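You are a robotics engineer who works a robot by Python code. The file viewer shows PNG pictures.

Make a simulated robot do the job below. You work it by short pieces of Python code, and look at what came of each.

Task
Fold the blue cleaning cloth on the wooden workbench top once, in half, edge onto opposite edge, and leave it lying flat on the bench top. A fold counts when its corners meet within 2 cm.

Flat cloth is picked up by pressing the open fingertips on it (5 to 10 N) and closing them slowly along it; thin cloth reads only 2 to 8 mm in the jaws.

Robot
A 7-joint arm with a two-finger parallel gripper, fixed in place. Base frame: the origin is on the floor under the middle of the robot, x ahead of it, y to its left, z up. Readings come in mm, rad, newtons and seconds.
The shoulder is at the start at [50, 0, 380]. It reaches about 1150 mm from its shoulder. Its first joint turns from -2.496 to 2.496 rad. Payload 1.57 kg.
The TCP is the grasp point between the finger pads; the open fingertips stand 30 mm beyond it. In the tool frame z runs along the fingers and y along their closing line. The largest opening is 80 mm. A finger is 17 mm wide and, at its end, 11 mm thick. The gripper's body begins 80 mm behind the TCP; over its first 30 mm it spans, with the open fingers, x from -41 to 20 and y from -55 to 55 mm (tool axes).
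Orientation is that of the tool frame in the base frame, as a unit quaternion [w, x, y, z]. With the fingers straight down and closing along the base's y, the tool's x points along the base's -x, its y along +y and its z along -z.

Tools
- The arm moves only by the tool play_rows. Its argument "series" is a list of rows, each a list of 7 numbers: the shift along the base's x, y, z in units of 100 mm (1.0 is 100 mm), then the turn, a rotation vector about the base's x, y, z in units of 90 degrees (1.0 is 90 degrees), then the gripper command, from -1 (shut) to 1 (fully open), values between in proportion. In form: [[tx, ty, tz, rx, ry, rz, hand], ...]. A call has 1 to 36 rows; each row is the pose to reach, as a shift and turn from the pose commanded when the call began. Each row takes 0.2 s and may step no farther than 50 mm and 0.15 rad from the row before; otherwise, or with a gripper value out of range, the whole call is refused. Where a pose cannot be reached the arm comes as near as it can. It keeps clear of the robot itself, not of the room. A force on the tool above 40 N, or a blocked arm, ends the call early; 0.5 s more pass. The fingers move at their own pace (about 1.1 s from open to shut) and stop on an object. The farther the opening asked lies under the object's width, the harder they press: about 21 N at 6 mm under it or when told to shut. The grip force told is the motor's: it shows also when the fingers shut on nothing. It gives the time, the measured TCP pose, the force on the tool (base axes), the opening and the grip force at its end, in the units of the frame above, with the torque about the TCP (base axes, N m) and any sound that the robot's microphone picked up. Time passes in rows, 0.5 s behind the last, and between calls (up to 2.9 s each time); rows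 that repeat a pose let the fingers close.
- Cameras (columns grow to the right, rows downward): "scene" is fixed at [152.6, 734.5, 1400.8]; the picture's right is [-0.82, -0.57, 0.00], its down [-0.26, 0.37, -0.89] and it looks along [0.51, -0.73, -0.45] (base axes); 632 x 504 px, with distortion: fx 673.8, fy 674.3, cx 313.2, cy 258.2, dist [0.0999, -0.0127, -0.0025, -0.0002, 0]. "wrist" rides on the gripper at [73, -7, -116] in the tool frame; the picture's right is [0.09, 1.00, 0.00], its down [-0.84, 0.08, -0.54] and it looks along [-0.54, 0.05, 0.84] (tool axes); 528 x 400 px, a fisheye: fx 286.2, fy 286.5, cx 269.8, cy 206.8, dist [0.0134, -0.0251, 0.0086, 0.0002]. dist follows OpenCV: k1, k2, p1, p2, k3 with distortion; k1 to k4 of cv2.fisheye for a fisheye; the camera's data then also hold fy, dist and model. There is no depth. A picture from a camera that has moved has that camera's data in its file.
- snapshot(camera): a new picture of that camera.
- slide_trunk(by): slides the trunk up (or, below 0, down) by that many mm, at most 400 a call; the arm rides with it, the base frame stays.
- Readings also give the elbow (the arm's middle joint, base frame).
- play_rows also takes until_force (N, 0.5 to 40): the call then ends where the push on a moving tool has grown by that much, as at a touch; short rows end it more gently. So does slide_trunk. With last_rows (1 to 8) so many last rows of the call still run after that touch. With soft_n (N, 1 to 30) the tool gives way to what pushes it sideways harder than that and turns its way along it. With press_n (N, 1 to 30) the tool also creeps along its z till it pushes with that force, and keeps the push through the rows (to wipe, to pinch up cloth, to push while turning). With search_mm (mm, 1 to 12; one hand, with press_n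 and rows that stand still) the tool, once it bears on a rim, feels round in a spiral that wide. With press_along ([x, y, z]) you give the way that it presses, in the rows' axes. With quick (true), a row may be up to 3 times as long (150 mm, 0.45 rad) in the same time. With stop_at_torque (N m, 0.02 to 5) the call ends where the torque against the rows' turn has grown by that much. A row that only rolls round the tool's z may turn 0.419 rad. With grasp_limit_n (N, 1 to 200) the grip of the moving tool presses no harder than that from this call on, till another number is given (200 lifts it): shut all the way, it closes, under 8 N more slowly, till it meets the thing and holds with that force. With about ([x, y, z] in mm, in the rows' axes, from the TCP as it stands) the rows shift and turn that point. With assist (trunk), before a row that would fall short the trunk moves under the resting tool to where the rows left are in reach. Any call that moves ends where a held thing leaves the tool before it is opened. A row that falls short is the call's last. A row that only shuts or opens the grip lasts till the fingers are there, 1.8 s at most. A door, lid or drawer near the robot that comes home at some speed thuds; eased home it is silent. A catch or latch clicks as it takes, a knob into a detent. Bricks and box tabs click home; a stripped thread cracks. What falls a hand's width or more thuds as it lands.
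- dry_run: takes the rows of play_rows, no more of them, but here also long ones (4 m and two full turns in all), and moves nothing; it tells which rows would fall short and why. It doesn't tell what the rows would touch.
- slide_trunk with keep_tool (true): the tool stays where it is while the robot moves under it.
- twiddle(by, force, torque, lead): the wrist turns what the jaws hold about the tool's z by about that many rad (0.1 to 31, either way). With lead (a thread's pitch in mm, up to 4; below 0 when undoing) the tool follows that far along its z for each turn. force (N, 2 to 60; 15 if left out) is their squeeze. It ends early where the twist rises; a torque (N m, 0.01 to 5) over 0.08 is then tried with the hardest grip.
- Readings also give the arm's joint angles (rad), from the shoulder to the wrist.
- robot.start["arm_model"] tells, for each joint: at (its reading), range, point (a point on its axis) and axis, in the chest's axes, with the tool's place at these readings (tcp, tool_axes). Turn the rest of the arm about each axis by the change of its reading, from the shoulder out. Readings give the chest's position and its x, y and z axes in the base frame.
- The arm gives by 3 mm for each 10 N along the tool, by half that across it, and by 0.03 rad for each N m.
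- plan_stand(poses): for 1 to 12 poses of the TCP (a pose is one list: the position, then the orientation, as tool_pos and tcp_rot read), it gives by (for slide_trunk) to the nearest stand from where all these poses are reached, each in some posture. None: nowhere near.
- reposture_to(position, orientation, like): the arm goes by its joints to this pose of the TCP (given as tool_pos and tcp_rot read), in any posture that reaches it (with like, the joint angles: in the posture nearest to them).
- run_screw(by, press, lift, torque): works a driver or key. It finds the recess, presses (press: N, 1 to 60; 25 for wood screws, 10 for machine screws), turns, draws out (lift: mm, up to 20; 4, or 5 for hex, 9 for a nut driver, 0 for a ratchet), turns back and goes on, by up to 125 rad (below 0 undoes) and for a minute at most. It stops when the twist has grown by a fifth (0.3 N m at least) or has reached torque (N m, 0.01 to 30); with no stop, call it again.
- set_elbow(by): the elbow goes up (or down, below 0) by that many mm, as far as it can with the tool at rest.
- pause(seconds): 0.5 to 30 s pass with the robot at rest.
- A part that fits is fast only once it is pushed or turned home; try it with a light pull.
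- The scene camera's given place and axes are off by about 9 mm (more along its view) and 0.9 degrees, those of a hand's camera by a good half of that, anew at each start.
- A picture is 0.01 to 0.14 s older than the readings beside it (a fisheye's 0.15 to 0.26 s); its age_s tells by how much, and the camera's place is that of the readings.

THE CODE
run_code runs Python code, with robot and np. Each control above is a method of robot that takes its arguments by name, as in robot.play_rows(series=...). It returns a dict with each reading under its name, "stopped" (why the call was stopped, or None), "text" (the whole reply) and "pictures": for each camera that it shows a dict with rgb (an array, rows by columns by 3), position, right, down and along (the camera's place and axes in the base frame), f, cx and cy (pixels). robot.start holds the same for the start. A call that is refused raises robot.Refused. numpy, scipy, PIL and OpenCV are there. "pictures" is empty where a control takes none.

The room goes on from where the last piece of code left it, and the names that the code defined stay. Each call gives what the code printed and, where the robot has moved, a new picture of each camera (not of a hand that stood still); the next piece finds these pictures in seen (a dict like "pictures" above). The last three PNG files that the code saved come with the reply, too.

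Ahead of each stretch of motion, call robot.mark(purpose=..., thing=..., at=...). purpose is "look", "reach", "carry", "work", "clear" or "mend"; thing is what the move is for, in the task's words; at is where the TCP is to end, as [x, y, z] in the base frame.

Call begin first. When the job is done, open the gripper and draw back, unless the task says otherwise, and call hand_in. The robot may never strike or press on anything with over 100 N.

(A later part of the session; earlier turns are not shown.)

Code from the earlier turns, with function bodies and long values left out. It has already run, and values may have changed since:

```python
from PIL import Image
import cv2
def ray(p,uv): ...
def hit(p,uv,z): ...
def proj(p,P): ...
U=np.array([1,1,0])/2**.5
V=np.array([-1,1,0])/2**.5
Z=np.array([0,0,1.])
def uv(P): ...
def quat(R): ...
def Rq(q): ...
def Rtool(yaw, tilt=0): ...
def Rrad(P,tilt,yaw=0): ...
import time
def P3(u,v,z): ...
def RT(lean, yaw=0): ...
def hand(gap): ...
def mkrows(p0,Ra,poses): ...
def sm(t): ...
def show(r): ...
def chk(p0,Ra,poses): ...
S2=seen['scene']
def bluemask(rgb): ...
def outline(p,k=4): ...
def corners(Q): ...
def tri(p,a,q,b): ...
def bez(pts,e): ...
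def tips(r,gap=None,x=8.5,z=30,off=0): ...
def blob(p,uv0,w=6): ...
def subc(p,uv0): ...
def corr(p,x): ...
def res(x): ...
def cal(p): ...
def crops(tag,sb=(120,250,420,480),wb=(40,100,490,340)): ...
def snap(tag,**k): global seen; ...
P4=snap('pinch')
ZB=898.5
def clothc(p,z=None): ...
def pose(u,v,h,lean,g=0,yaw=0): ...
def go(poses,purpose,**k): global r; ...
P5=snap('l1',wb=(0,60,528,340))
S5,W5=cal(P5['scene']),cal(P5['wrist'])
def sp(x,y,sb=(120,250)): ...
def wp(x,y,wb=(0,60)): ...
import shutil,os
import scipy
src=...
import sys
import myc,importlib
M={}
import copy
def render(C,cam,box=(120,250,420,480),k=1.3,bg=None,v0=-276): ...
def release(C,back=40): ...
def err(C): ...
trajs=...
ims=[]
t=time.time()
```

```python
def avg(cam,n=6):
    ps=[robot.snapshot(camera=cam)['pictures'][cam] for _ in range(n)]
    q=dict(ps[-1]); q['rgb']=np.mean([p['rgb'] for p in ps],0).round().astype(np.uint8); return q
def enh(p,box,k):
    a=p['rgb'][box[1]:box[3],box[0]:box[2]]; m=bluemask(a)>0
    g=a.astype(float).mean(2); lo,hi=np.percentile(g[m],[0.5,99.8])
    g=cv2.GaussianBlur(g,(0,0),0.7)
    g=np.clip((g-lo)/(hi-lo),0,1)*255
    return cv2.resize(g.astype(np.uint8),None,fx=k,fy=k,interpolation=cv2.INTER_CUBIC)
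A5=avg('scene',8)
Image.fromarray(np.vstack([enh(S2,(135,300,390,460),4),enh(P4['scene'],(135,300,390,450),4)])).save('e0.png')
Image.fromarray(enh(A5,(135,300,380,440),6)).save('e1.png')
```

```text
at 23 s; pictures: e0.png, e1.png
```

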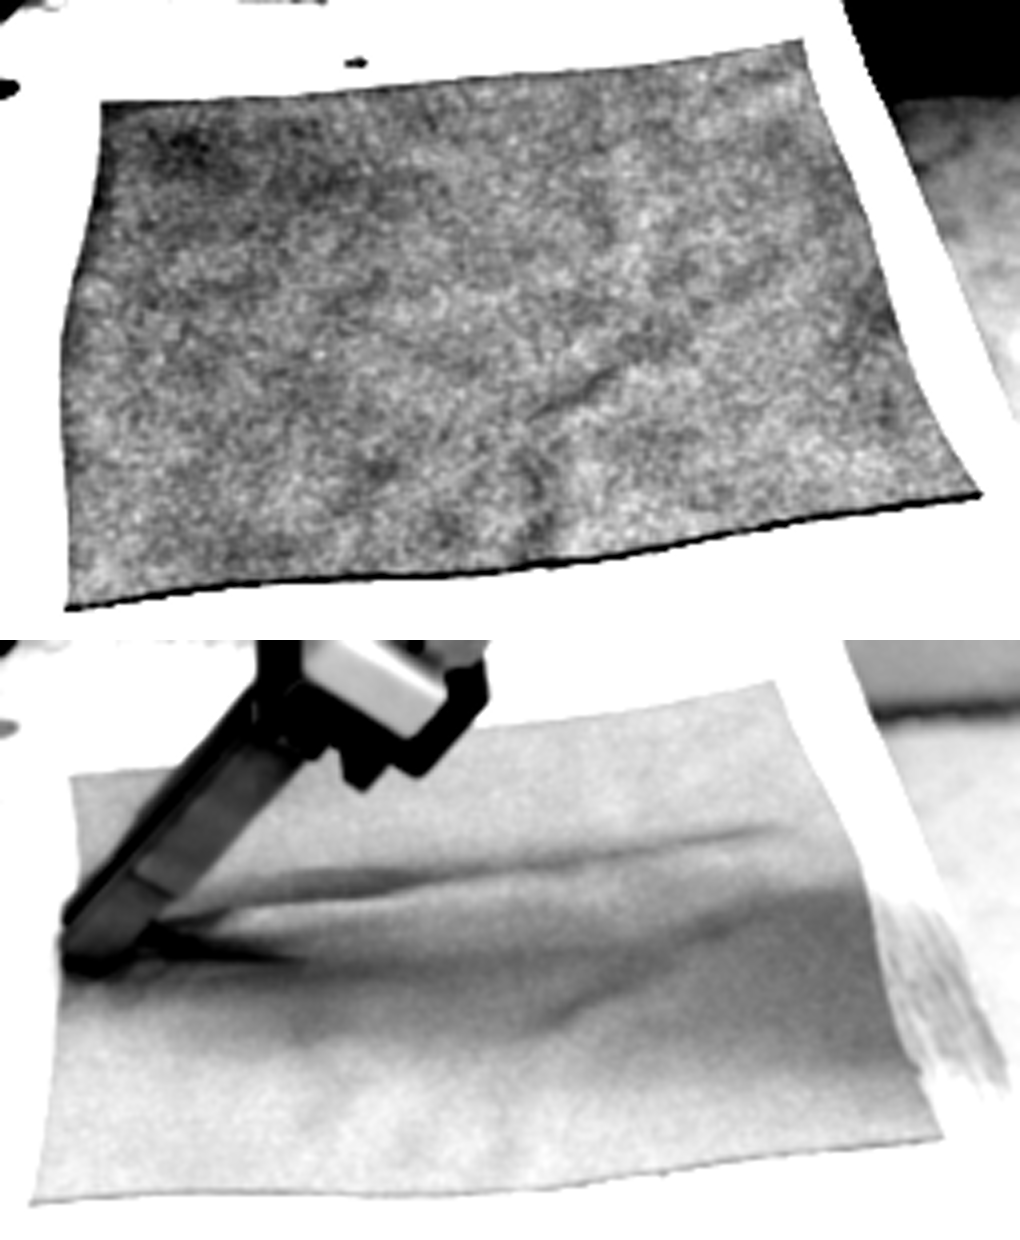

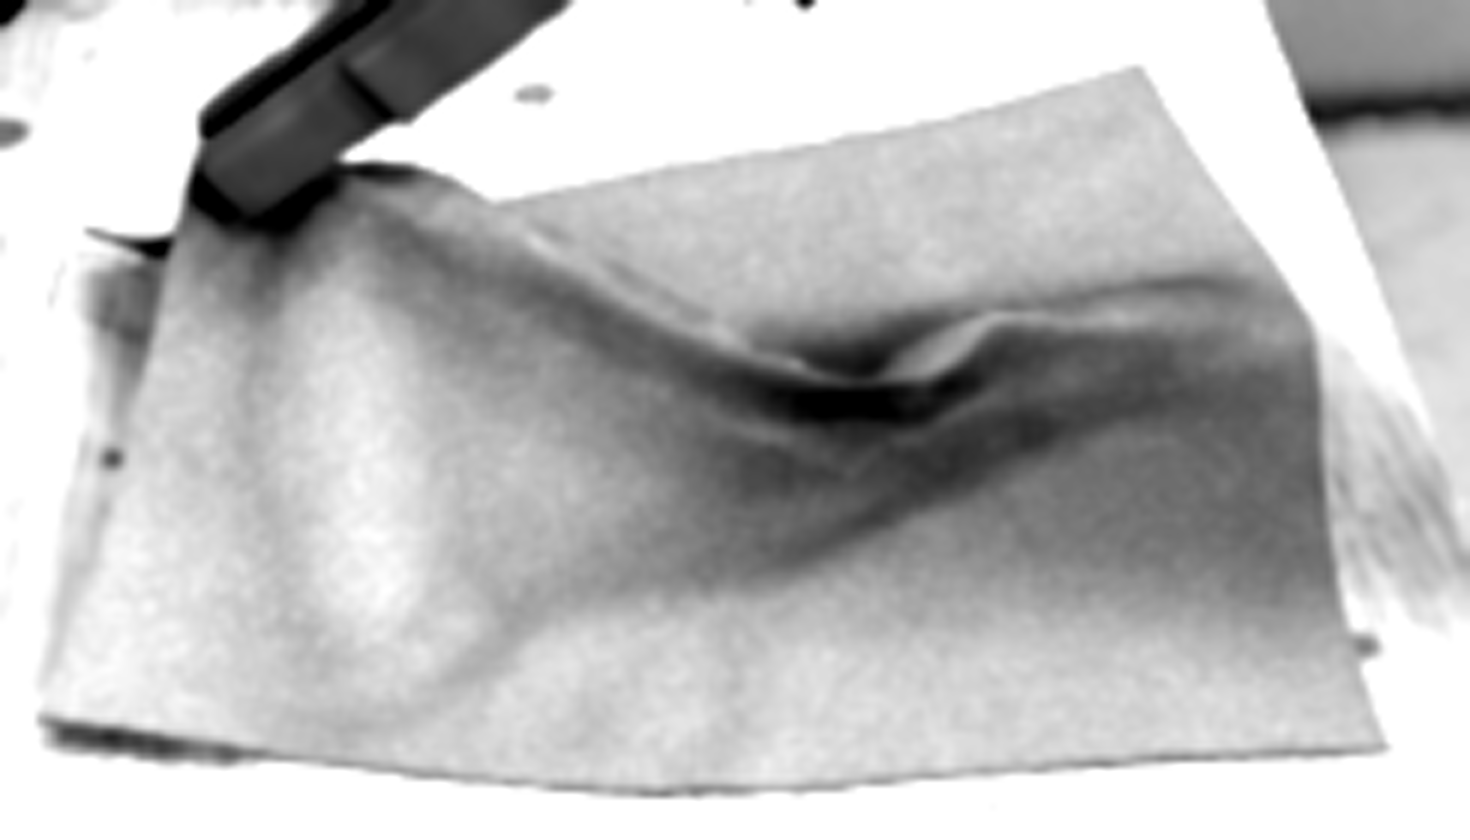

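```python
import multiprocessing as mp, pickle
src2=src.replace("def __init__(s,c=22,","def __init__(s,lin=0.,c=22,").replace("s.dt=5e-4;","s.lin=lin; s.A2=sp.vstack([A,B]).tocsr(); s.A2T=s.A2.T.tocsr(); s.kb=G*c**3/h**4; s.dt=5e-4*min(1,h/15.7)**1;")
src2=src2.replace("            if len(p):\n                g=","            if s.lin:\n                q=s.A2@x; z=np.minimum(np.sqrt(np.einsum('ij,ij->i',q,q))/(2*s.h),.97)+1e-6; f-=s.A2T@(q*(s.kb*(np.arcsin(z)/z/np.sqrt(1-z*z)-1))[:,None])\n            if len(p):\n                g=")
open('myc.py','w').write(src2); importlib.reload(myc)
def pmap(f,L):
    with mp.get_context('fork').Pool(2) as p: return p.map(f,L,chunksize=1)
open('myj.py','w').write('''
import myc,copy,numpy as np
def prep(k): return myc.prep(**k)
def err(C): c=C.cor(); return np.r_[c[0]-c[2],c[1]-c[3]]
def release(C,back=40,up=10):
    g=C.g.copy(); C.fix=None; R=myc.Rl(g[2]); o=np.array([g[0],0,g[1]])
    C.run(0.5,lambda t:(None,myc.fbox(o,R,2+38*t)))
    C.run(0.6,lambda t:(None,myc.fbox(o+np.array([-back*t,0,up*t]),R,40)))
    C.box=None; C.run(0.4)
def job(a):
    C,segs=a; C=copy.deepcopy(C); xs=[]
    for tr,T in segs: myc.move(C,tr,T); xs.append(C.x.copy())
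    myc.move(C,[C.g],.25); xs.append(C.x.copy()); e=err(C); release(C); xs.append(C.x.copy())
    return e,err(C),C.cor()[2:].copy(),xs
''')
import myj; importlib.reload(myj)
L=[dict(c=c,shear=sh,mu=mu,lin=1) for sh in (0.03,0.07,0.15) for c,mu in ((14,.6),(20,.6),(20,1.1),(28,1.1))]
t=time.time(); Cs=pmap(myj.prep,L); print(time.time()-t)
oc=outline(A5)
ims=[]
for k,C in zip(L,Cs):
    print(k,C.c1[[0,2]].ravel(),C.c2[[0,2]].ravel(),C.x[-9])
    im=render(C,S5,(135,295,385,445),k=1.4)
    for a in oc[::6]: cv2.circle(im,tuple(int(x) for x in (a-[135,295]+.5)*1.4),0,(0,0,0),-1)
    ims.append(im)
Image.fromarray(np.vstack([np.hstack(ims[i:i+4]) for i in (0,4,8)])).save('sim0.png')
```

```text
Traceback (most recent call last):
  File "code20", line 5, in <module>
    open('myc.py','w').write(src2); importlib.reload(myc)
                                    ~~~~~~~~~~~~~~~~^^^^^
ImportError: module myc not in sys.modules
at 23 s; pictures: none, as the robot has not moved
```

```python
def pmap(f,L):
    with mp.get_context('fork').Pool(2) as p: return p.map(f,L,chunksize=1)
open('myj.py','w').write('''
import myc,copy,numpy as np
def prep(k): return myc.prep(**k).__dict__
def mk(d):
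    C=myc.Cloth.__new__(myc.Cloth); C.__dict__=copy.deepcopy(d); return C
def err(C): c=C.cor(); return np.r_[c[0]-c[2],c[1]-c[3]]
def release(C,back=40,up=10):
    g=C.g.copy(); C.fix=None; R=myc.Rl(g[2]); o=np.array([g[0],0,g[1]])
    C.run(0.5,lambda t:(None,myc.fbox(o,R,2+38*t)))
    C.run(0.6,lambda t:(None,myc.fbox(o+np.array([-back*t,0,up*t]),R,40)))
    C.box=None; C.run(0.4)
def job(a):
    C,segs=a; C=mk(C); xs=[]
    for tr,T in segs: myc.move(C,tr,T); xs.append(C.x.copy())
    myc.move(C,[C.g],.25); xs.append(C.x.copy()); e=err(C); release(C); xs.append(C.x.copy())
    return e,err(C),C.cor()[2:].copy(),xs
''')
def load():
    global myc,myj
    for m in ('myc','myj'): sys.modules.pop(m,None)
    if os.getcwd() not in sys.path: sys.path.insert(0,os.getcwd())
    importlib.invalidate_caches()
    myc=importlib.import_module('myc'); myj=importlib.import_module('myj')
load()
L=[dict(c=c,shear=sh,mu=mu,lin=1) for sh in (0.03,0.07,0.15) for c,mu in ((14,.6),(20,.6),(20,1.1),(28,1.1))]
t=time.time(); Cs=pmap(myj.prep,L); print(time.time()-t)
oc=outline(A5)
ims=[]
for k,C in zip(L,Cs):
    C=myj.mk(C)
    print(k,C.c1[[0,2]].ravel(),C.c2[[0,2]].ravel(),C.x[-9])
    im=render(C,S5,(135,295,385,445),k=1.4)
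    for a in oc[::6]: cv2.circle(im,tuple(int(x) for x in (a-[135,295]+.5)*1.4),0,(0,0,0),-1)
    ims.append(im)
Image.fromarray(np.vstack([np.hstack(ims[i:i+4]) for i in (0,4,8)])).save('sim0.png')
```

```text
28.594175338745117
{'c': 14, 'shear': 0.03, 'mu': 0.6, 'lin': 1} [721. 111.   0. 469. 126.   0.] [723.  78.   0. 476. 126.   0.] [464.  -0.   0.]
{'c': 20, 'shear': 0.03, 'mu': 0.6, 'lin': 1} [721. 111.   0. 469. 126.   0.] [724.  79.  -0. 476. 126.   0.] [465.  -0.   0.]
{'c': 20, 'shear': 0.03, 'mu': 1.1, 'lin': 1} [719. 111.   0. 467. 126.   0.] [720.  80.  -0. 473. 126.   0.] [465.  -0.   0.]
{'c': 28, 'shear': 0.03, 'mu': 1.1, 'lin': 1} [719. 111.  -0. 467. 126.   0.] [720.  81.   0. 472. 126.   0.] [466.  -0.   0.]
{'c': 14, 'shear': 0.07, 'mu': 0.6, 'lin': 1} [723. 111.  -0. 470. 127.   0.] [727.  77.   0. 479. 127.   0.] [462.  -0.   0.]
{'c': 20, 'shear': 0.07, 'mu': 0.6, 'lin': 1} [723. 111.   0. 470. 127.   0.] [725.  79.   0. 477. 127.   0.] [463.   0.   0.]
{'c': 20, 'shear': 0.07, 'mu': 1.1, 'lin': 1} [722. 111.   0. 469. 127.   0.] [723.  80.   0. 474. 127.   0.] [465.   0.   0.]
{'c': 28, 'shear': 0.07, 'mu': 1.1, 'lin': 1} [722. 111.   0. 469. 126.   0.] [722.  80.   0. 473. 127.   0.] [466.   0.   0.]
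{'c': 14, 'shear': 0.15, 'mu': 0.6, 'lin': 1} [723. 110.  -0. 471. 127.   0.] [727.  76.   3. 480. 125.   0.] [458.  -0.   0.]
{'c': 20, 'shear': 0.15, 'mu': 0.6, 'lin': 1} [724. 110.   0. 471. 127.   0.] [727.  79.   5. 478. 127.   0.] [459.   0.  -0.]
{'c': 20, 'shear': 0.15, 'mu': 1.1, 'lin': 1} [723. 111.   0. 470. 127.   0.] [724.  79.   0. 475. 127.   0.] [464.  -0.   0.]
{'c': 28, 'shear': 0.15, 'mu': 1.1, 'lin': 1} [724. 111.  -0. 470. 127.   0.] [722.  80.  -0. 474. 127.   0.] [466.   0.   0.]
at 23 s; pictures: sim0.png
```

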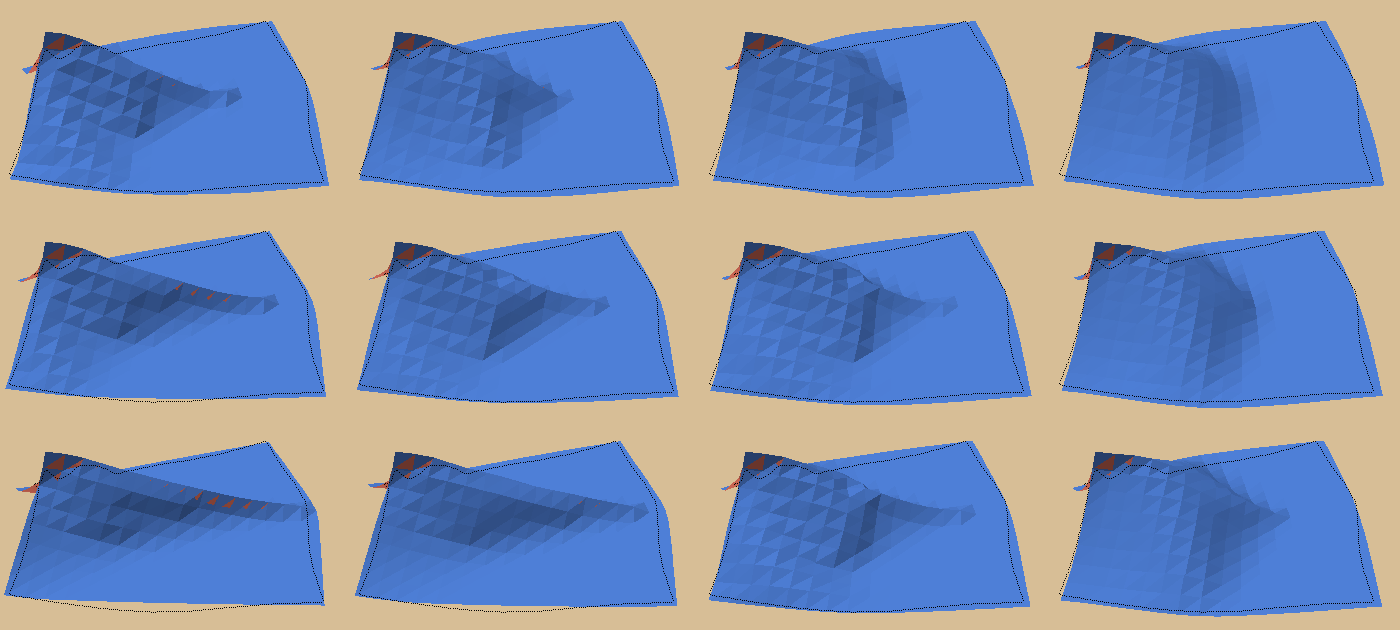

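```python
load()
LE=[dict(c=14,shear=.07,mu=.55,lin=1),dict(c=20,shear=.06,mu=.5,lin=1),dict(c=28,shear=.04,mu=.45,lin=1),dict(c=20,shear=.06,mu=.5,lin=0)]
EN=pmap(myj.prep,LE)
class O: N=17
def trial(trajs,EN,name='sim.png',which=(-2,-1)):
    jobs=[(C,segs) for C in EN for segs in trajs.values()]
    t=time.time(); R=pmap(myj.job,jobs); n=len(trajs); rows=[]
    for i in range(len(EN)):
        row=[]
        for j,k in enumerate(trajs):
            e1,e2,nc,xs=R[i*n+j]; print(i,k.ljust(8),e1,e2,nc[:,0])
            col=[]
            for w in which:
                o=O(); o.x=xs[w]; o.N=int(round(len(o.x)**.5)); col.append(render(o,S5,(205,285,415,445),k=1.05))
            row.append(np.vstack(col))
        rows.append(np.hstack(row))
    Image.fromarray(np.vstack(rows)).save(name); print(time.time()-t); return R
trajs={'c90':[([(640,112,70),(590,125,85),(540,112,90),(505,75,90),(490,18,88)],2)],
       'c130':[([(640,112,70),(590,125,100),(540,112,120),(500,85,130),(482,45,130)],2)],
       'c130b':[([(640,112,70),(590,125,100),(540,112,120),(495,85,135),(475,45,135)],2),([(482,16,92)],.6)],
       'm90':[([(630,95,75),(575,90,90),(520,60,90),(490,18,88)],2)],
       'h130':[([(640,125,75),(595,150,110),(540,130,130),(500,90,135),(480,45,135)],2)]}
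R=trial(trajs,EN)
```

```text
0 c90      [ 81. -32.   6.  89.  39.   4.] [63. -8.  8. 63.  9.  8.] [478. 479.]
0 c130     [ 95. -68.  10.  98.  74.  11.] [63. -7.  8. 65.  8.  9.] [478. 479.]
0 c130b    [ 78. -34.   7.  92.  50.   3.] [63. -8.  8. 63.  9.  8.] [478. 479.]
0 m90      [100. -47.   9. 122.  93.  13.] [ 15.  -0.  26. 101.  16.  12.] [475. 475.]
0 h130     [ 88. -73.   3.  91.  77.   4.] [57. -1.  8. 72.  6.  9.] [479. 479.]
1 c90      [ 93. -37.  20. 105.  48.  16.] [-28.  -1.  -7. -27.  -1.  -6.] [470. 471.]
1 c130     [ 94. -50.  26.  96.  58.  16.] [-31.  -1.  -7. -28.  -1.  -7.] [471. 471.]
1 c130b    [ 94. -45.  17.  97.  49.  15.] [-23.   6.   0. -32.   7.  -7.] [471. 471.]
1 m90      [112. -51.  18. 112.  51.  19.] [-10.  -0.   4.  -9.  -0.   4.] [466. 465.]
1 h130     [ 86. -42.  35.  95.  65.  16.] [-31.  -3.  -7. -27.  -2.  -7.] [470. 472.]
2 c90      [ 76. -31.  41.  84.  34.  37.] [-23.   8.   1. -37.   9.  -4.] [470. 470.]
2 c130     [  4. -24.  83.   4.  24.  83.] [-27.  -0.   1. -27.   0.   1.] [470. 470.]
2 c130b    [ 83. -42.  45.  83.  42.  45.] [-27.  -0.   1. -27.   0.   1.] [470. 470.]
2 m90      [ 85. -36.  42.  95.  42.  38.] [-27.   0.   1. -27.   0.   1.] [470. 470.]
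2 h130     [-13. -25.  75. -13.  25.  75.] [-27.  -0.   1. -27.   0.   1.] [471. 471.]
3 c90      [ 97. -39.   4. 100.  40.   4.] [94. -1.  5. 94. -0.  5.] [469. 467.]
3 c130     [105. -66.  17. 105.  64.  20.] [63. -0.  8. 63.  0.  8.] [469. 469.]
3 c130b    [ 95. -44.   5.  97.  46.   4.] [63. -0.  8. 63.  0.  8.] [469. 469.]
3 m90      [ 98. -43.  17. 122.  88.  12.] [ 0.  1.  4. -0.  1.  4.] [474. 474.]
3 h130     [105. -69.  29. 105.  70.  27.] [-29.   0.  -7. -29.   0.  -7.] [473. 472.]
80.00126791000366
at 23 s; pictures: sim.png
```

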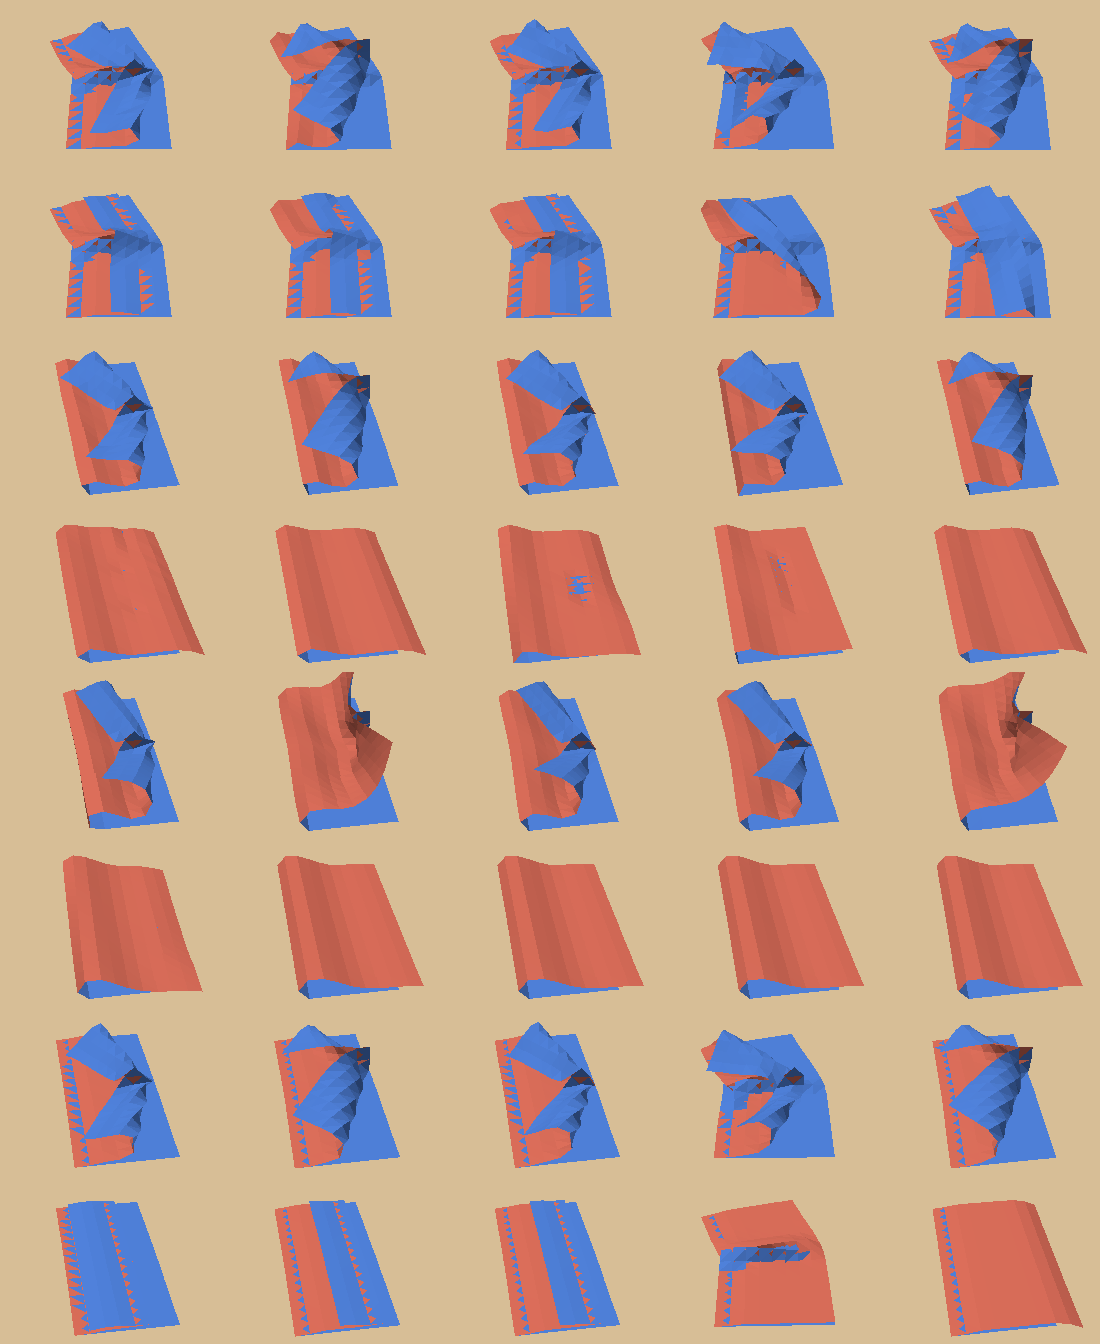

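```python
poses=[]
for i in range(1,13):
    e=i/12; q=bez([(680.5,78),(655,122),(605,128)],e)
    poses.append(pose(q[0],-276,q[1],54+34*e))
go(poses,'work')
P6=snap('l2',sb=(150,240,420,460),wb=(0,60,528,340))
```

```text
max step 8.229949836881806 0.050922549720995795
t: 26.0
tool_pos: [607.0, 214.5, 1027.5]
tcp_rot: [-0.268, 0.665, 0.276, 0.64]
contact_force: [1.0, -0.3, -0.3]
wrist_torque: [0.01, 0.07, 0.01]
finger_gap: 3.1
grip_force: 21.4
joint angles: [-0.468, -0.031, 0.337, 0.405, 0.6, 0.101, 1.876]
elbow: [222.0, -89.5, 1027.5]
joints allow a turn about the tool's z of: [1.396, -6.283]
trunk travel left (down, up): [-200.0, 10.0]
chest position: [1.4, 1.0, 564.3]
chest axes: [[1.0, -0.0001, -0.0008], [0.0001, 1.0, -0.0006], [0.0008, 0.0006, 1.0]]
uvz [[ 581. -278. 1028.]] stopped None
grip pt [[ 603. -277.  128.]]
at 27 s; pictures: scene, wrist, s_l2.png, w_l2.png
```

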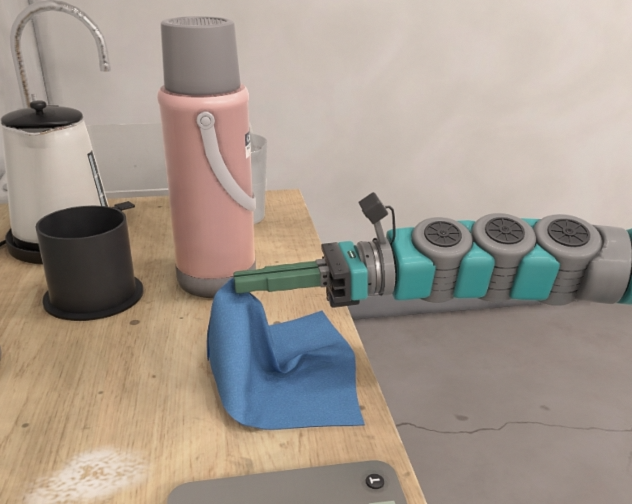

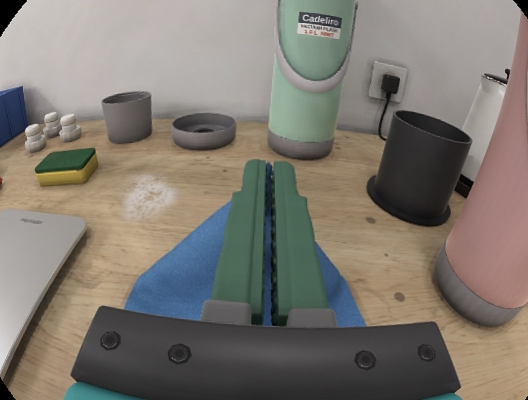

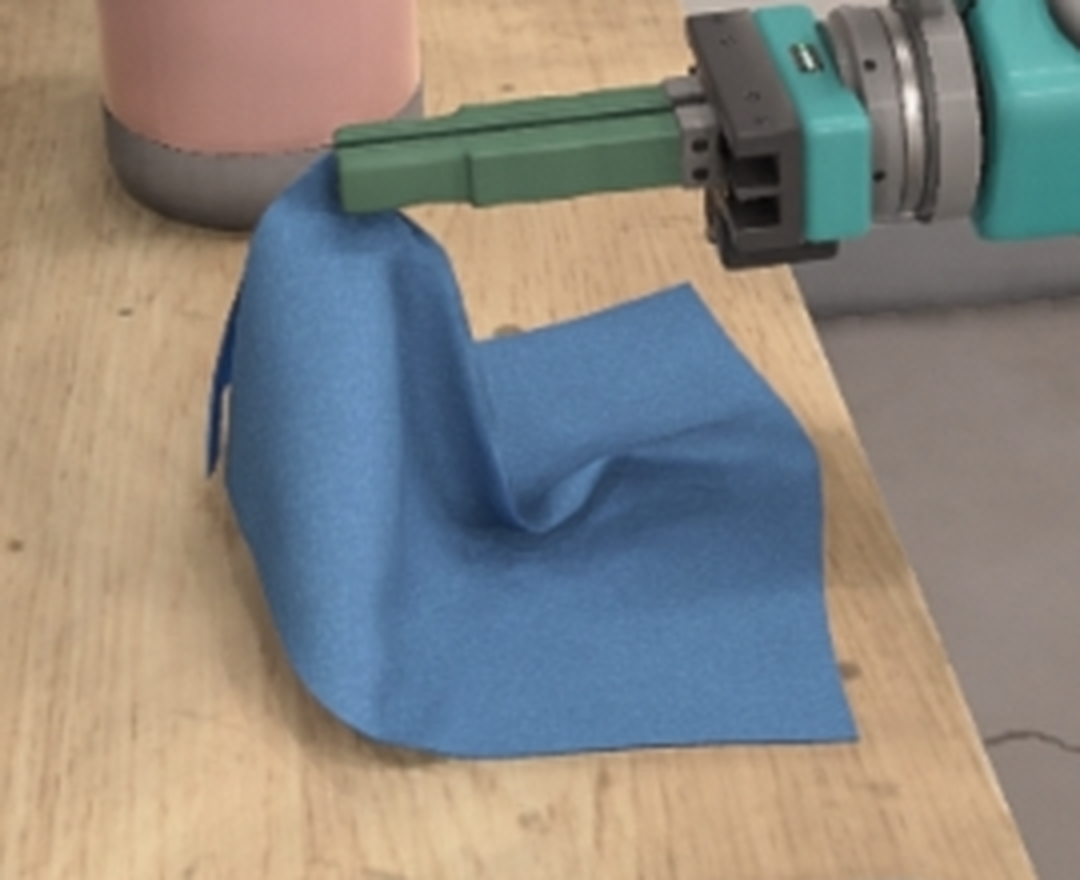

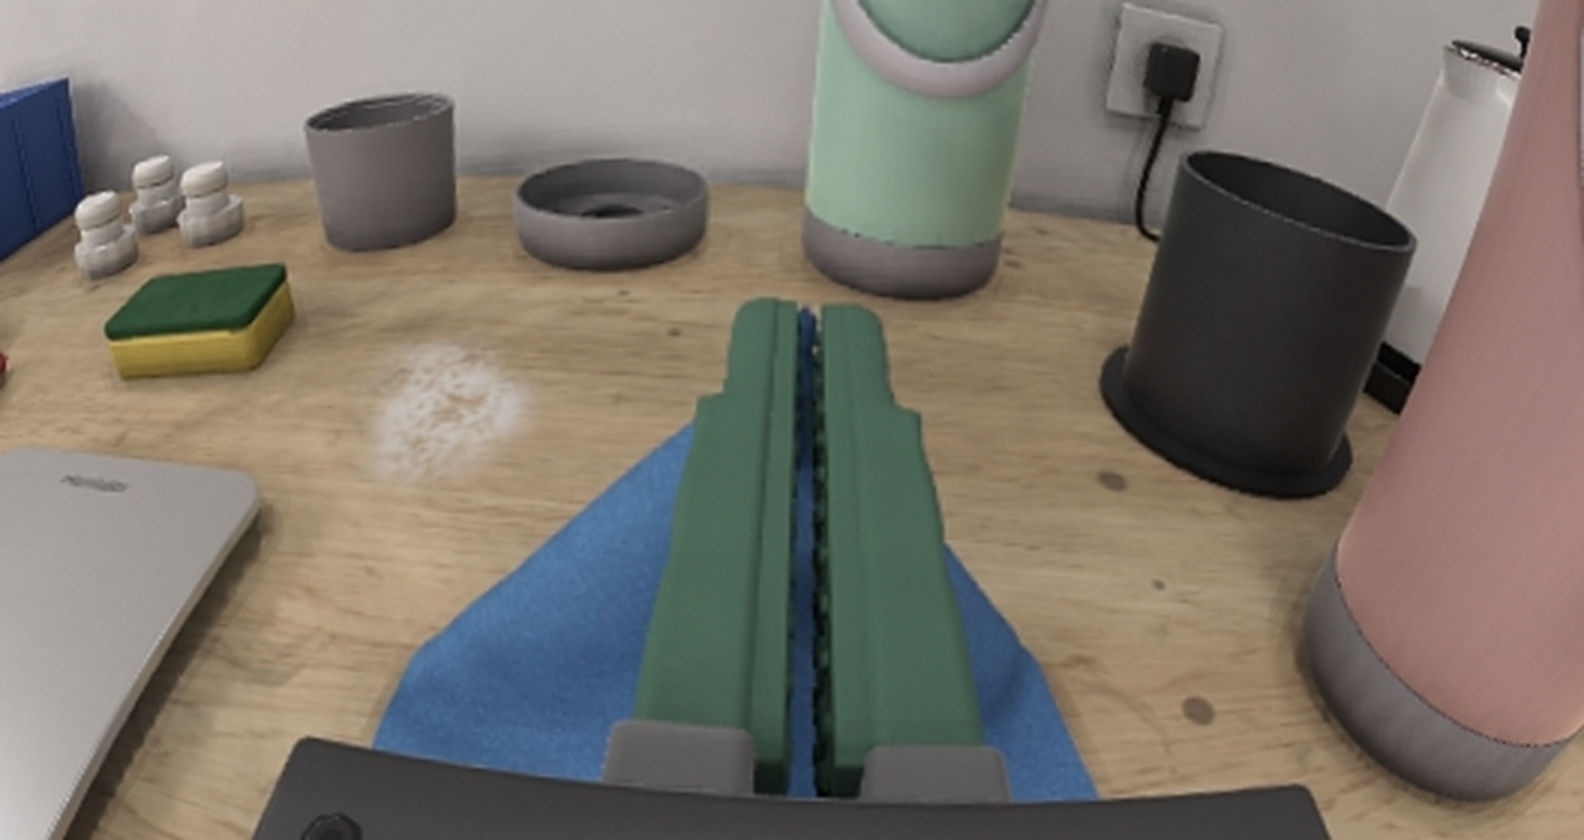

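```python
A6=avg('scene',8); S6=cal(A6); W6=cal(P6['wrist'])
open('myj.py','a').write('''
def prep2(k):
    C=myc.prep(**k)
    myc.move(C,[myc.bez([(680.5,76.5,54),(654,121,71),(603,126.5,88)],e) for e in np.linspace(.1,1,10)],1.2); myc.move(C,[C.g],.6); C.c3=C.cor().copy(); return C.__dict__
''')
load()
L=[dict(c=c,shear=sh,mu=.5,lin=1) for sh in (0.02,0.04,0.08) for c in (9,12,16,20)]
Cs=pmap(myj.prep2,L)
oc=outline(A6); ims=[]; box=(190,265,380,440)
for k,C in zip(L,Cs):
    C=myj.mk(C); print(k,C.c3[[0,2]].ravel())
    im=render(C,S6,box,k=1.8)
    for a in oc[::4]: cv2.circle(im,tuple(int(x) for x in (a-box[:2]+.5)*1.8),0,(0,0,0),-1)
    ims.append(im)
Image.fromarray(np.vstack([np.hstack(ims[i:i+4]) for i in (0,4,8)])).save('sim0.png')
Image.fromarray(enh(A6,box,6)).save('e1.png')
for h in (10,20,30,40): print(h,uv(hit(S6,[(207,361),(202.3,358.7)],ZB+h)).ravel())
```

```text
{'c': 9, 'shear': 0.02, 'mu': 0.5, 'lin': 1} [650.  -1.  25. 480. 126.  -0.]
{'c': 12, 'shear': 0.02, 'mu': 0.5, 'lin': 1} [640. -10.  24. 477. 126.   0.]
{'c': 16, 'shear': 0.02, 'mu': 0.5, 'lin': 1} [631.  -3.  21. 475. 126.   0.]
{'c': 20, 'shear': 0.02, 'mu': 0.5, 'lin': 1} [640.  -2.  22. 474. 126.   0.]
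{'c': 9, 'shear': 0.04, 'mu': 0.5, 'lin': 1} [643.  -8.  23. 482. 124.  -0.]
{'c': 12, 'shear': 0.04, 'mu': 0.5, 'lin': 1} [659.  -2.  28. 482. 125.   0.]
{'c': 16, 'shear': 0.04, 'mu': 0.5, 'lin': 1} [649.  -4.  25. 478. 127.   0.]
{'c': 20, 'shear': 0.04, 'mu': 0.5, 'lin': 1} [653.   8.  25. 474. 126.   0.]
{'c': 9, 'shear': 0.08, 'mu': 0.5, 'lin': 1} [701.  31.  72. 485. 124.  -0.]
{'c': 12, 'shear': 0.08, 'mu': 0.5, 'lin': 1} [701.  36.  73. 483. 125.  -0.]
{'c': 16, 'shear': 0.08, 'mu': 0.5, 'lin': 1} [701.  35.  67. 484. 121.   0.]
{'c': 20, 'shear': 0.08, 'mu': 0.5, 'lin': 1} [663.  10.  29. 473. 126.   0.]
10 [ 650. -290.  908.  656. -296.  908.]
20 [ 649. -276.  918.  655. -282.  918.]
30 [ 649. -261.  928.  654. -267.  928.]
40 [ 649. -247.  938.  654. -252.  938.]
at 27 s; pictures: sim0.png, e1.png
```

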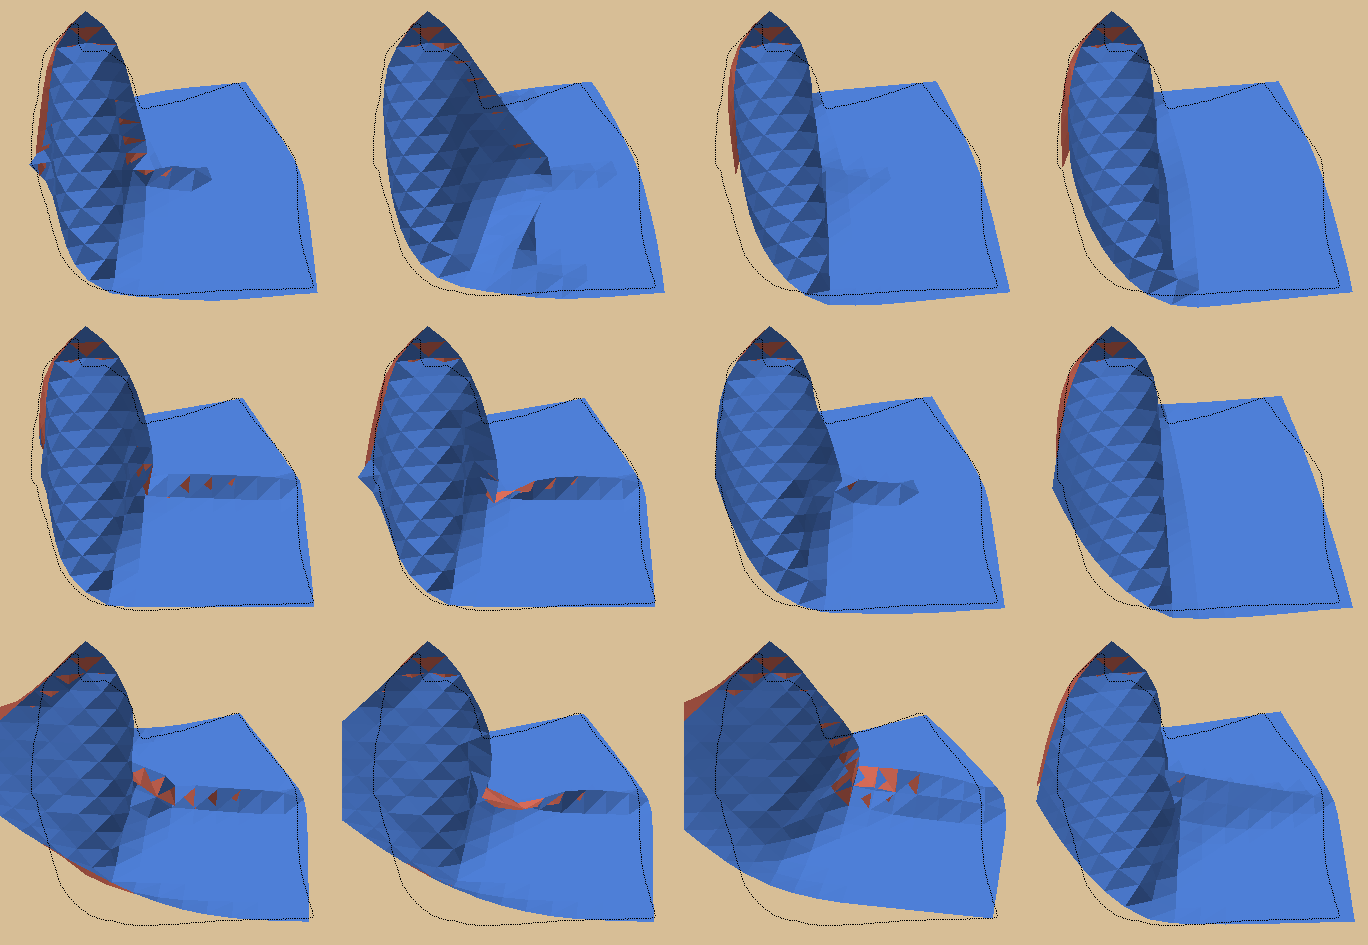

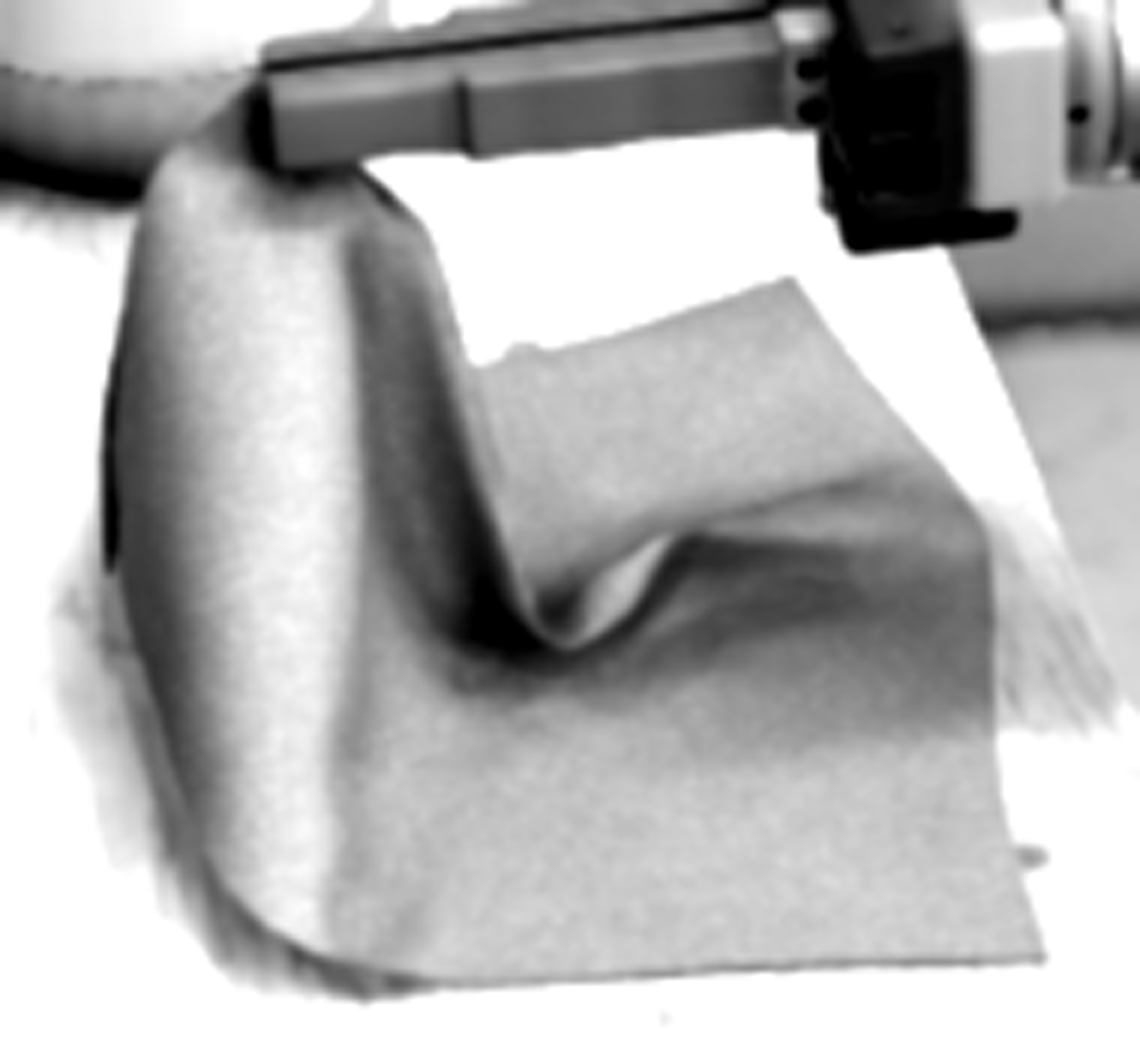

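```python
s3=src2.replace("N=17,L=252.","N=25,L=252.").replace("K=G*250/0.008/h**2","K=G*250/0.016/h**2; s.ks=K*shear; s.nq=(N-1)**2; shear=0")
s3=s3.replace("s.dt=5e-4*min(1,h/15.7)**1;","s.dt=5e-4*min(1,h/10.5);")
s3=s3.replace("f=-(s.DT@(d*(s.k*(1-s.l/l))[:,None]+3*(s.D@v)))-s.B@x",
 "tn=s.k*(l-s.l); nq=s.nq; dl=(l[-2*nq:-nq]-l[-nq:])*(s.ks/2); tn[-2*nq:-nq]=dl; tn[-nq:]=-dl\n            f=-(s.DT@(d*(tn/l)[:,None]+3*(s.D@v)))-s.B@x")
s3=s3.replace("th=4.","th=3.5").replace("2.5e4*(th-g)","3e4*(th-g)")
a=s3.index("def pinch(C):"); b=s3.index("def move(C")
s3=s3[:a]+'''def pinch(C):
    N=C.N; c=(N-1)//2; h=C.h
    ids=[(i,j) for i in (0,1,2) for j in (-2,-1,0,1,2) if not (i==2 and abs(j)==2)]; n0=len(ids); ids+=[(1,-3),(1,3),(2,-2),(2,2)]
    C.fix=np.array([i*N+c+j for i,j in ids]); x0=C.x[C.fix].copy()
    def fn(t):
        y=x0.copy(); w=h+(0.9-h)*t; dz=np.sqrt(h*h-w*w)
        for k,(i,j) in enumerate(ids):
            if abs(j)<=2: y[k,1]=j*w; y[k,2]=(2-abs(j))*dz
            else: y[k,1]=np.sign(j)*(2*w+h); y[k,2]=0
        return y,None
    C.run(0.8,lambda t:fn(t**1.5)); C.run(0.2,lambda t:fn(1))
    keep=[k for k,(i,j) in enumerate(ids[:n0]) if abs(j)<2 or i==1]
    C.fix=C.fix[keep]; C.g=np.array([704.6,14-1.5,41.]); C.loc=(C.x[C.fix]-[704.6,0,12.5])@Rl(41)
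'''+s3[b:]
open('myc.py','w').write(s3); load()
L=[dict(c=c,shear=sh,mu=.5,lin=1) for sh in (0.04,0.1,0.25) for c in (9,12,16,20)]
t=time.time(); Cs=pmap(myj.prep2,L); print(time.time()-t)
ims=[]; ims5=[]; oc5=outline(A5)
def over(C,cam,box,oc,k):
    im=render(C,cam,box,k=k)
    for a in oc[::4]: cv2.circle(im,tuple(int(x) for x in (a-box[:2]+.5)*k),0,(0,0,0),-1)
    return im
for k,C in zip(L,Cs):
    C=myj.mk(C); print(k,C.c1[[0,2]].ravel(),C.c2[[0,2]].ravel(),C.c3[[0,2]].ravel())
    ims.append(over(C,S6,box,oc,1.8))
Image.fromarray(np.vstack([np.hstack(ims[i:i+4]) for i in (0,4,8)])).save('sim0.png')
```

```text
69.2875645160675
{'c': 9, 'shear': 0.04, 'mu': 0.5, 'lin': 1} [723. 106.   0. 470. 127.  -0.] [720.  68.   0. 476. 127.  -0.] [668.   9.  32. 476. 127.  -0.]
{'c': 12, 'shear': 0.04, 'mu': 0.5, 'lin': 1} [723. 106.  -0. 470. 127.  -0.] [722.  71.  -0. 476. 127.  -0.] [627. -16.  24. 477. 127.  -0.]
{'c': 16, 'shear': 0.04, 'mu': 0.5, 'lin': 1} [723. 106.   0. 470. 126.   0.] [724.  74.   0. 477. 127.   0.] [649.  -4.  24. 474. 127.   0.]
{'c': 20, 'shear': 0.04, 'mu': 0.5, 'lin': 1} [723. 106.   0. 470. 126.  -0.] [724.  76.  -0. 476. 127.  -0.] [649.   2.  25. 475. 127.  -0.]
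{'c': 9, 'shear': 0.1, 'mu': 0.5, 'lin': 1} [725. 106.   0. 473. 127.  -0.] [729.  69.   0. 482. 127.  -0.] [619. -23.  24. 484. 127.  -0.]
{'c': 12, 'shear': 0.1, 'mu': 0.5, 'lin': 1} [725. 106.  -0. 472. 127.  -0.] [725.  70.  -0. 479. 127.  -0.] [634. -15.  25. 481. 127.  -0.]
{'c': 16, 'shear': 0.1, 'mu': 0.5, 'lin': 1} [725. 106.   0. 472. 127.   0.] [728.  74.   0. 479. 128.   0.] [633. -14.  24. 478. 127.   0.]
{'c': 20, 'shear': 0.1, 'mu': 0.5, 'lin': 1} [725. 106.   0. 472. 127.  -0.] [726.  74.   0. 478. 128.  -0.] [652.   2.  25. 474. 127.  -0.]
{'c': 9, 'shear': 0.25, 'mu': 0.5, 'lin': 1} [726. 106.   0. 474. 127.   0.] [730.  68.   0. 483. 127.   0.] [688.  17.  46. 490. 126.   0.]
{'c': 12, 'shear': 0.25, 'mu': 0.5, 'lin': 1} [726. 106.  -0. 473. 127.  -0.] [730.  71.   0. 482. 127.  -0.] [643. -14.  25. 488. 126.  -0.]
{'c': 16, 'shear': 0.25, 'mu': 0.5, 'lin': 1} [726. 106.   0. 473. 127.   0.] [730.  74.   2. 480. 128.   0.] [643. -11.  28. 481. 127.   0.]
{'c': 20, 'shear': 0.25, 'mu': 0.5, 'lin': 1} [727. 106.   0. 473. 128.   0.] [729.  76.   3. 479. 128.   0.] [661.   0.  29. 480. 127.   0.]
at 27 s; pictures: sim0.png
```

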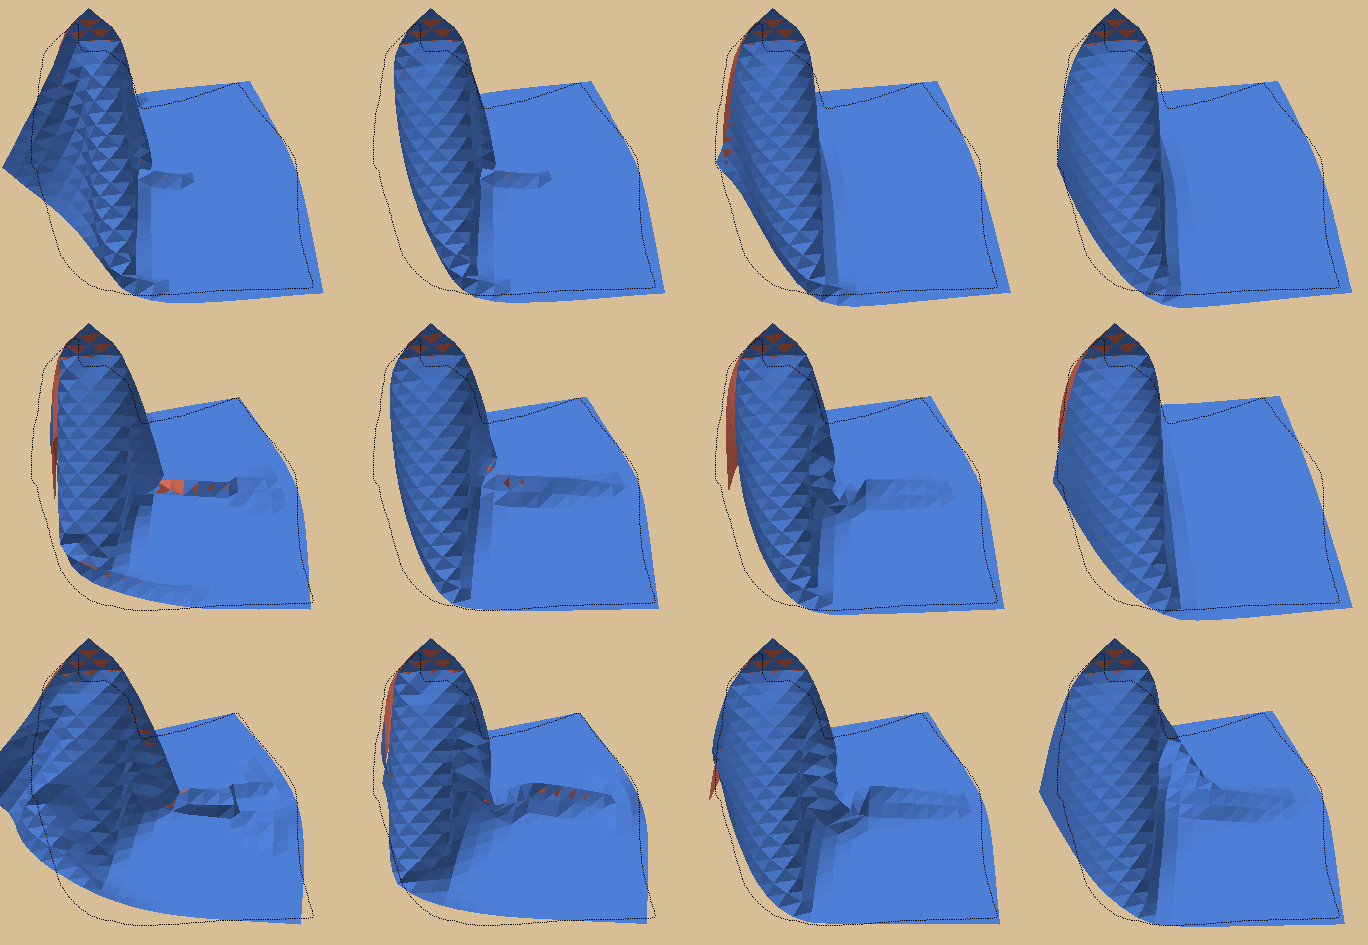

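```python
load()
LE=[dict(c=12,shear=.2,mu=.5,lin=1),dict(c=16,shear=.25,mu=.5,lin=1),dict(c=19,shear=.4,mu=.5,lin=1)]
EN=pmap(myj.prep2,LE)
TOP=dict(position=P3(560,-276,ZB+1500),right=-V,down=-U,along=-Z,f=1300.,fy=1300.,cx=135.,cy=125.,dist=np.zeros(5),model='radial')
def trial(trajs,EN,name='sim.png',which=(-2,-1),job=None):
    jobs=[(C,segs) for C in EN for segs in trajs.values()]
    t=time.time(); R=pmap(job or myj.job,jobs); n=len(trajs); rows=[]
    for i in range(len(EN)):
        row=[]
        for j,k in enumerate(trajs):
            e1,e2,nc,xs=R[i*n+j]; print(i,k.ljust(8),e1,e2,nc[:,0],xs[-1][:,2].max().round())
            col=[]
            for w in which:
                o=O(); o.x=xs[w]; o.N=int(round(len(o.x)**.5)); col.append(render(o,TOP,(0,20,270,250),k=1.0))
            row.append(np.vstack(col))
        rows.append(np.hstack(row))
    Image.fromarray(np.vstack(rows)).save(name); print(time.time()-t); return R
trajs={'full':[([(545,112,90),(505,75,90),(490,18,88)],1.2)],
       'full130':[([(545,112,115),(500,85,130),(482,45,130)],1.2)],
       'high':[([(550,112,110),(520,90,115)],.8)],
       'short':[([(560,100,80),(540,60,70),(535,18,60)],1.2)],
       'shorter':[([(580,90,70),(570,18,45)],1.2)]}
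R=trial(trajs,EN)
```

```text
0 full     [ 99. -80.  11. 102. 119.   0.] [ 94. -57.  10. 106. 108.   0.] [485. 486.] 33.0
0 full130  [  97. -119.    1.  102.  125.    4.] [107. -82.   3. 100. 109.  11.] [485. 483.] 50.0
0 high     [ 101. -138.    7.  108.  147.   12.] [ 120. -122.    0.  122.  139.    3.] [484. 485.] 34.0
0 short    [129. -70.   1. 134. 111.   0.] [129. -59.   7. 137. 105.   0.] [485. 486.] 27.0
0 shorter  [ 137. -125.   -0.  151.  105.   -0.] [ 139. -122.    4.  151.   91.   -0.] [484. 486.] 29.0
1 full     [ 65. -27.   9. 117. 113.  -0.] [ 47. -14.   6. 124. 110.   0.] [475. 476.] 29.0
1 full130  [ 105. -119.    5.  107.  117.   14.] [116. -93.   0.  91.  27.  12.] [480. 481.] 44.0
1 high     [ 110. -142.   10.  118.  139.   14.] [ 136. -143.   -0.   79.   26.    9.] [479. 480.] 40.0
1 short    [ 145. -101.   -0.  145.   97.    0.] [149. -85.  -0. 123.  31.  15.] [480. 480.] 34.0
1 shorter  [163. -88.  -0. 173. 114.   0.] [161. -81.  -0. 175. 116.   0.] [480. 480.] 40.0
2 full     [ 53. -26.  24. 110.  84.   5.] [-34.  -5.   0.  74. 106.  22.] [483. 480.] 46.0
2 full130  [ 59. -30.  47. 107. 126.   5.] [-26.  -1.   0. 120. 129.  -0.] [483. 480.] 36.0
2 high     [117. -83.  25. 104. 141.   6.] [ -0. -25.   4. 202. 121.   0.] [480. 479.] 52.0
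2 short    [ 30. -30.  44. 152. 144.   0.] [  2. -23.   3. 152. 148.   0.] [482. 480.] 48.0
2 shorter  [164. -50.   8. 176. 139.   0.] [ 85.   7.   0. 181. 138.   0.] [480. 480.] 44.0
66.35497808456421
at 27 s; pictures: sim.png
```

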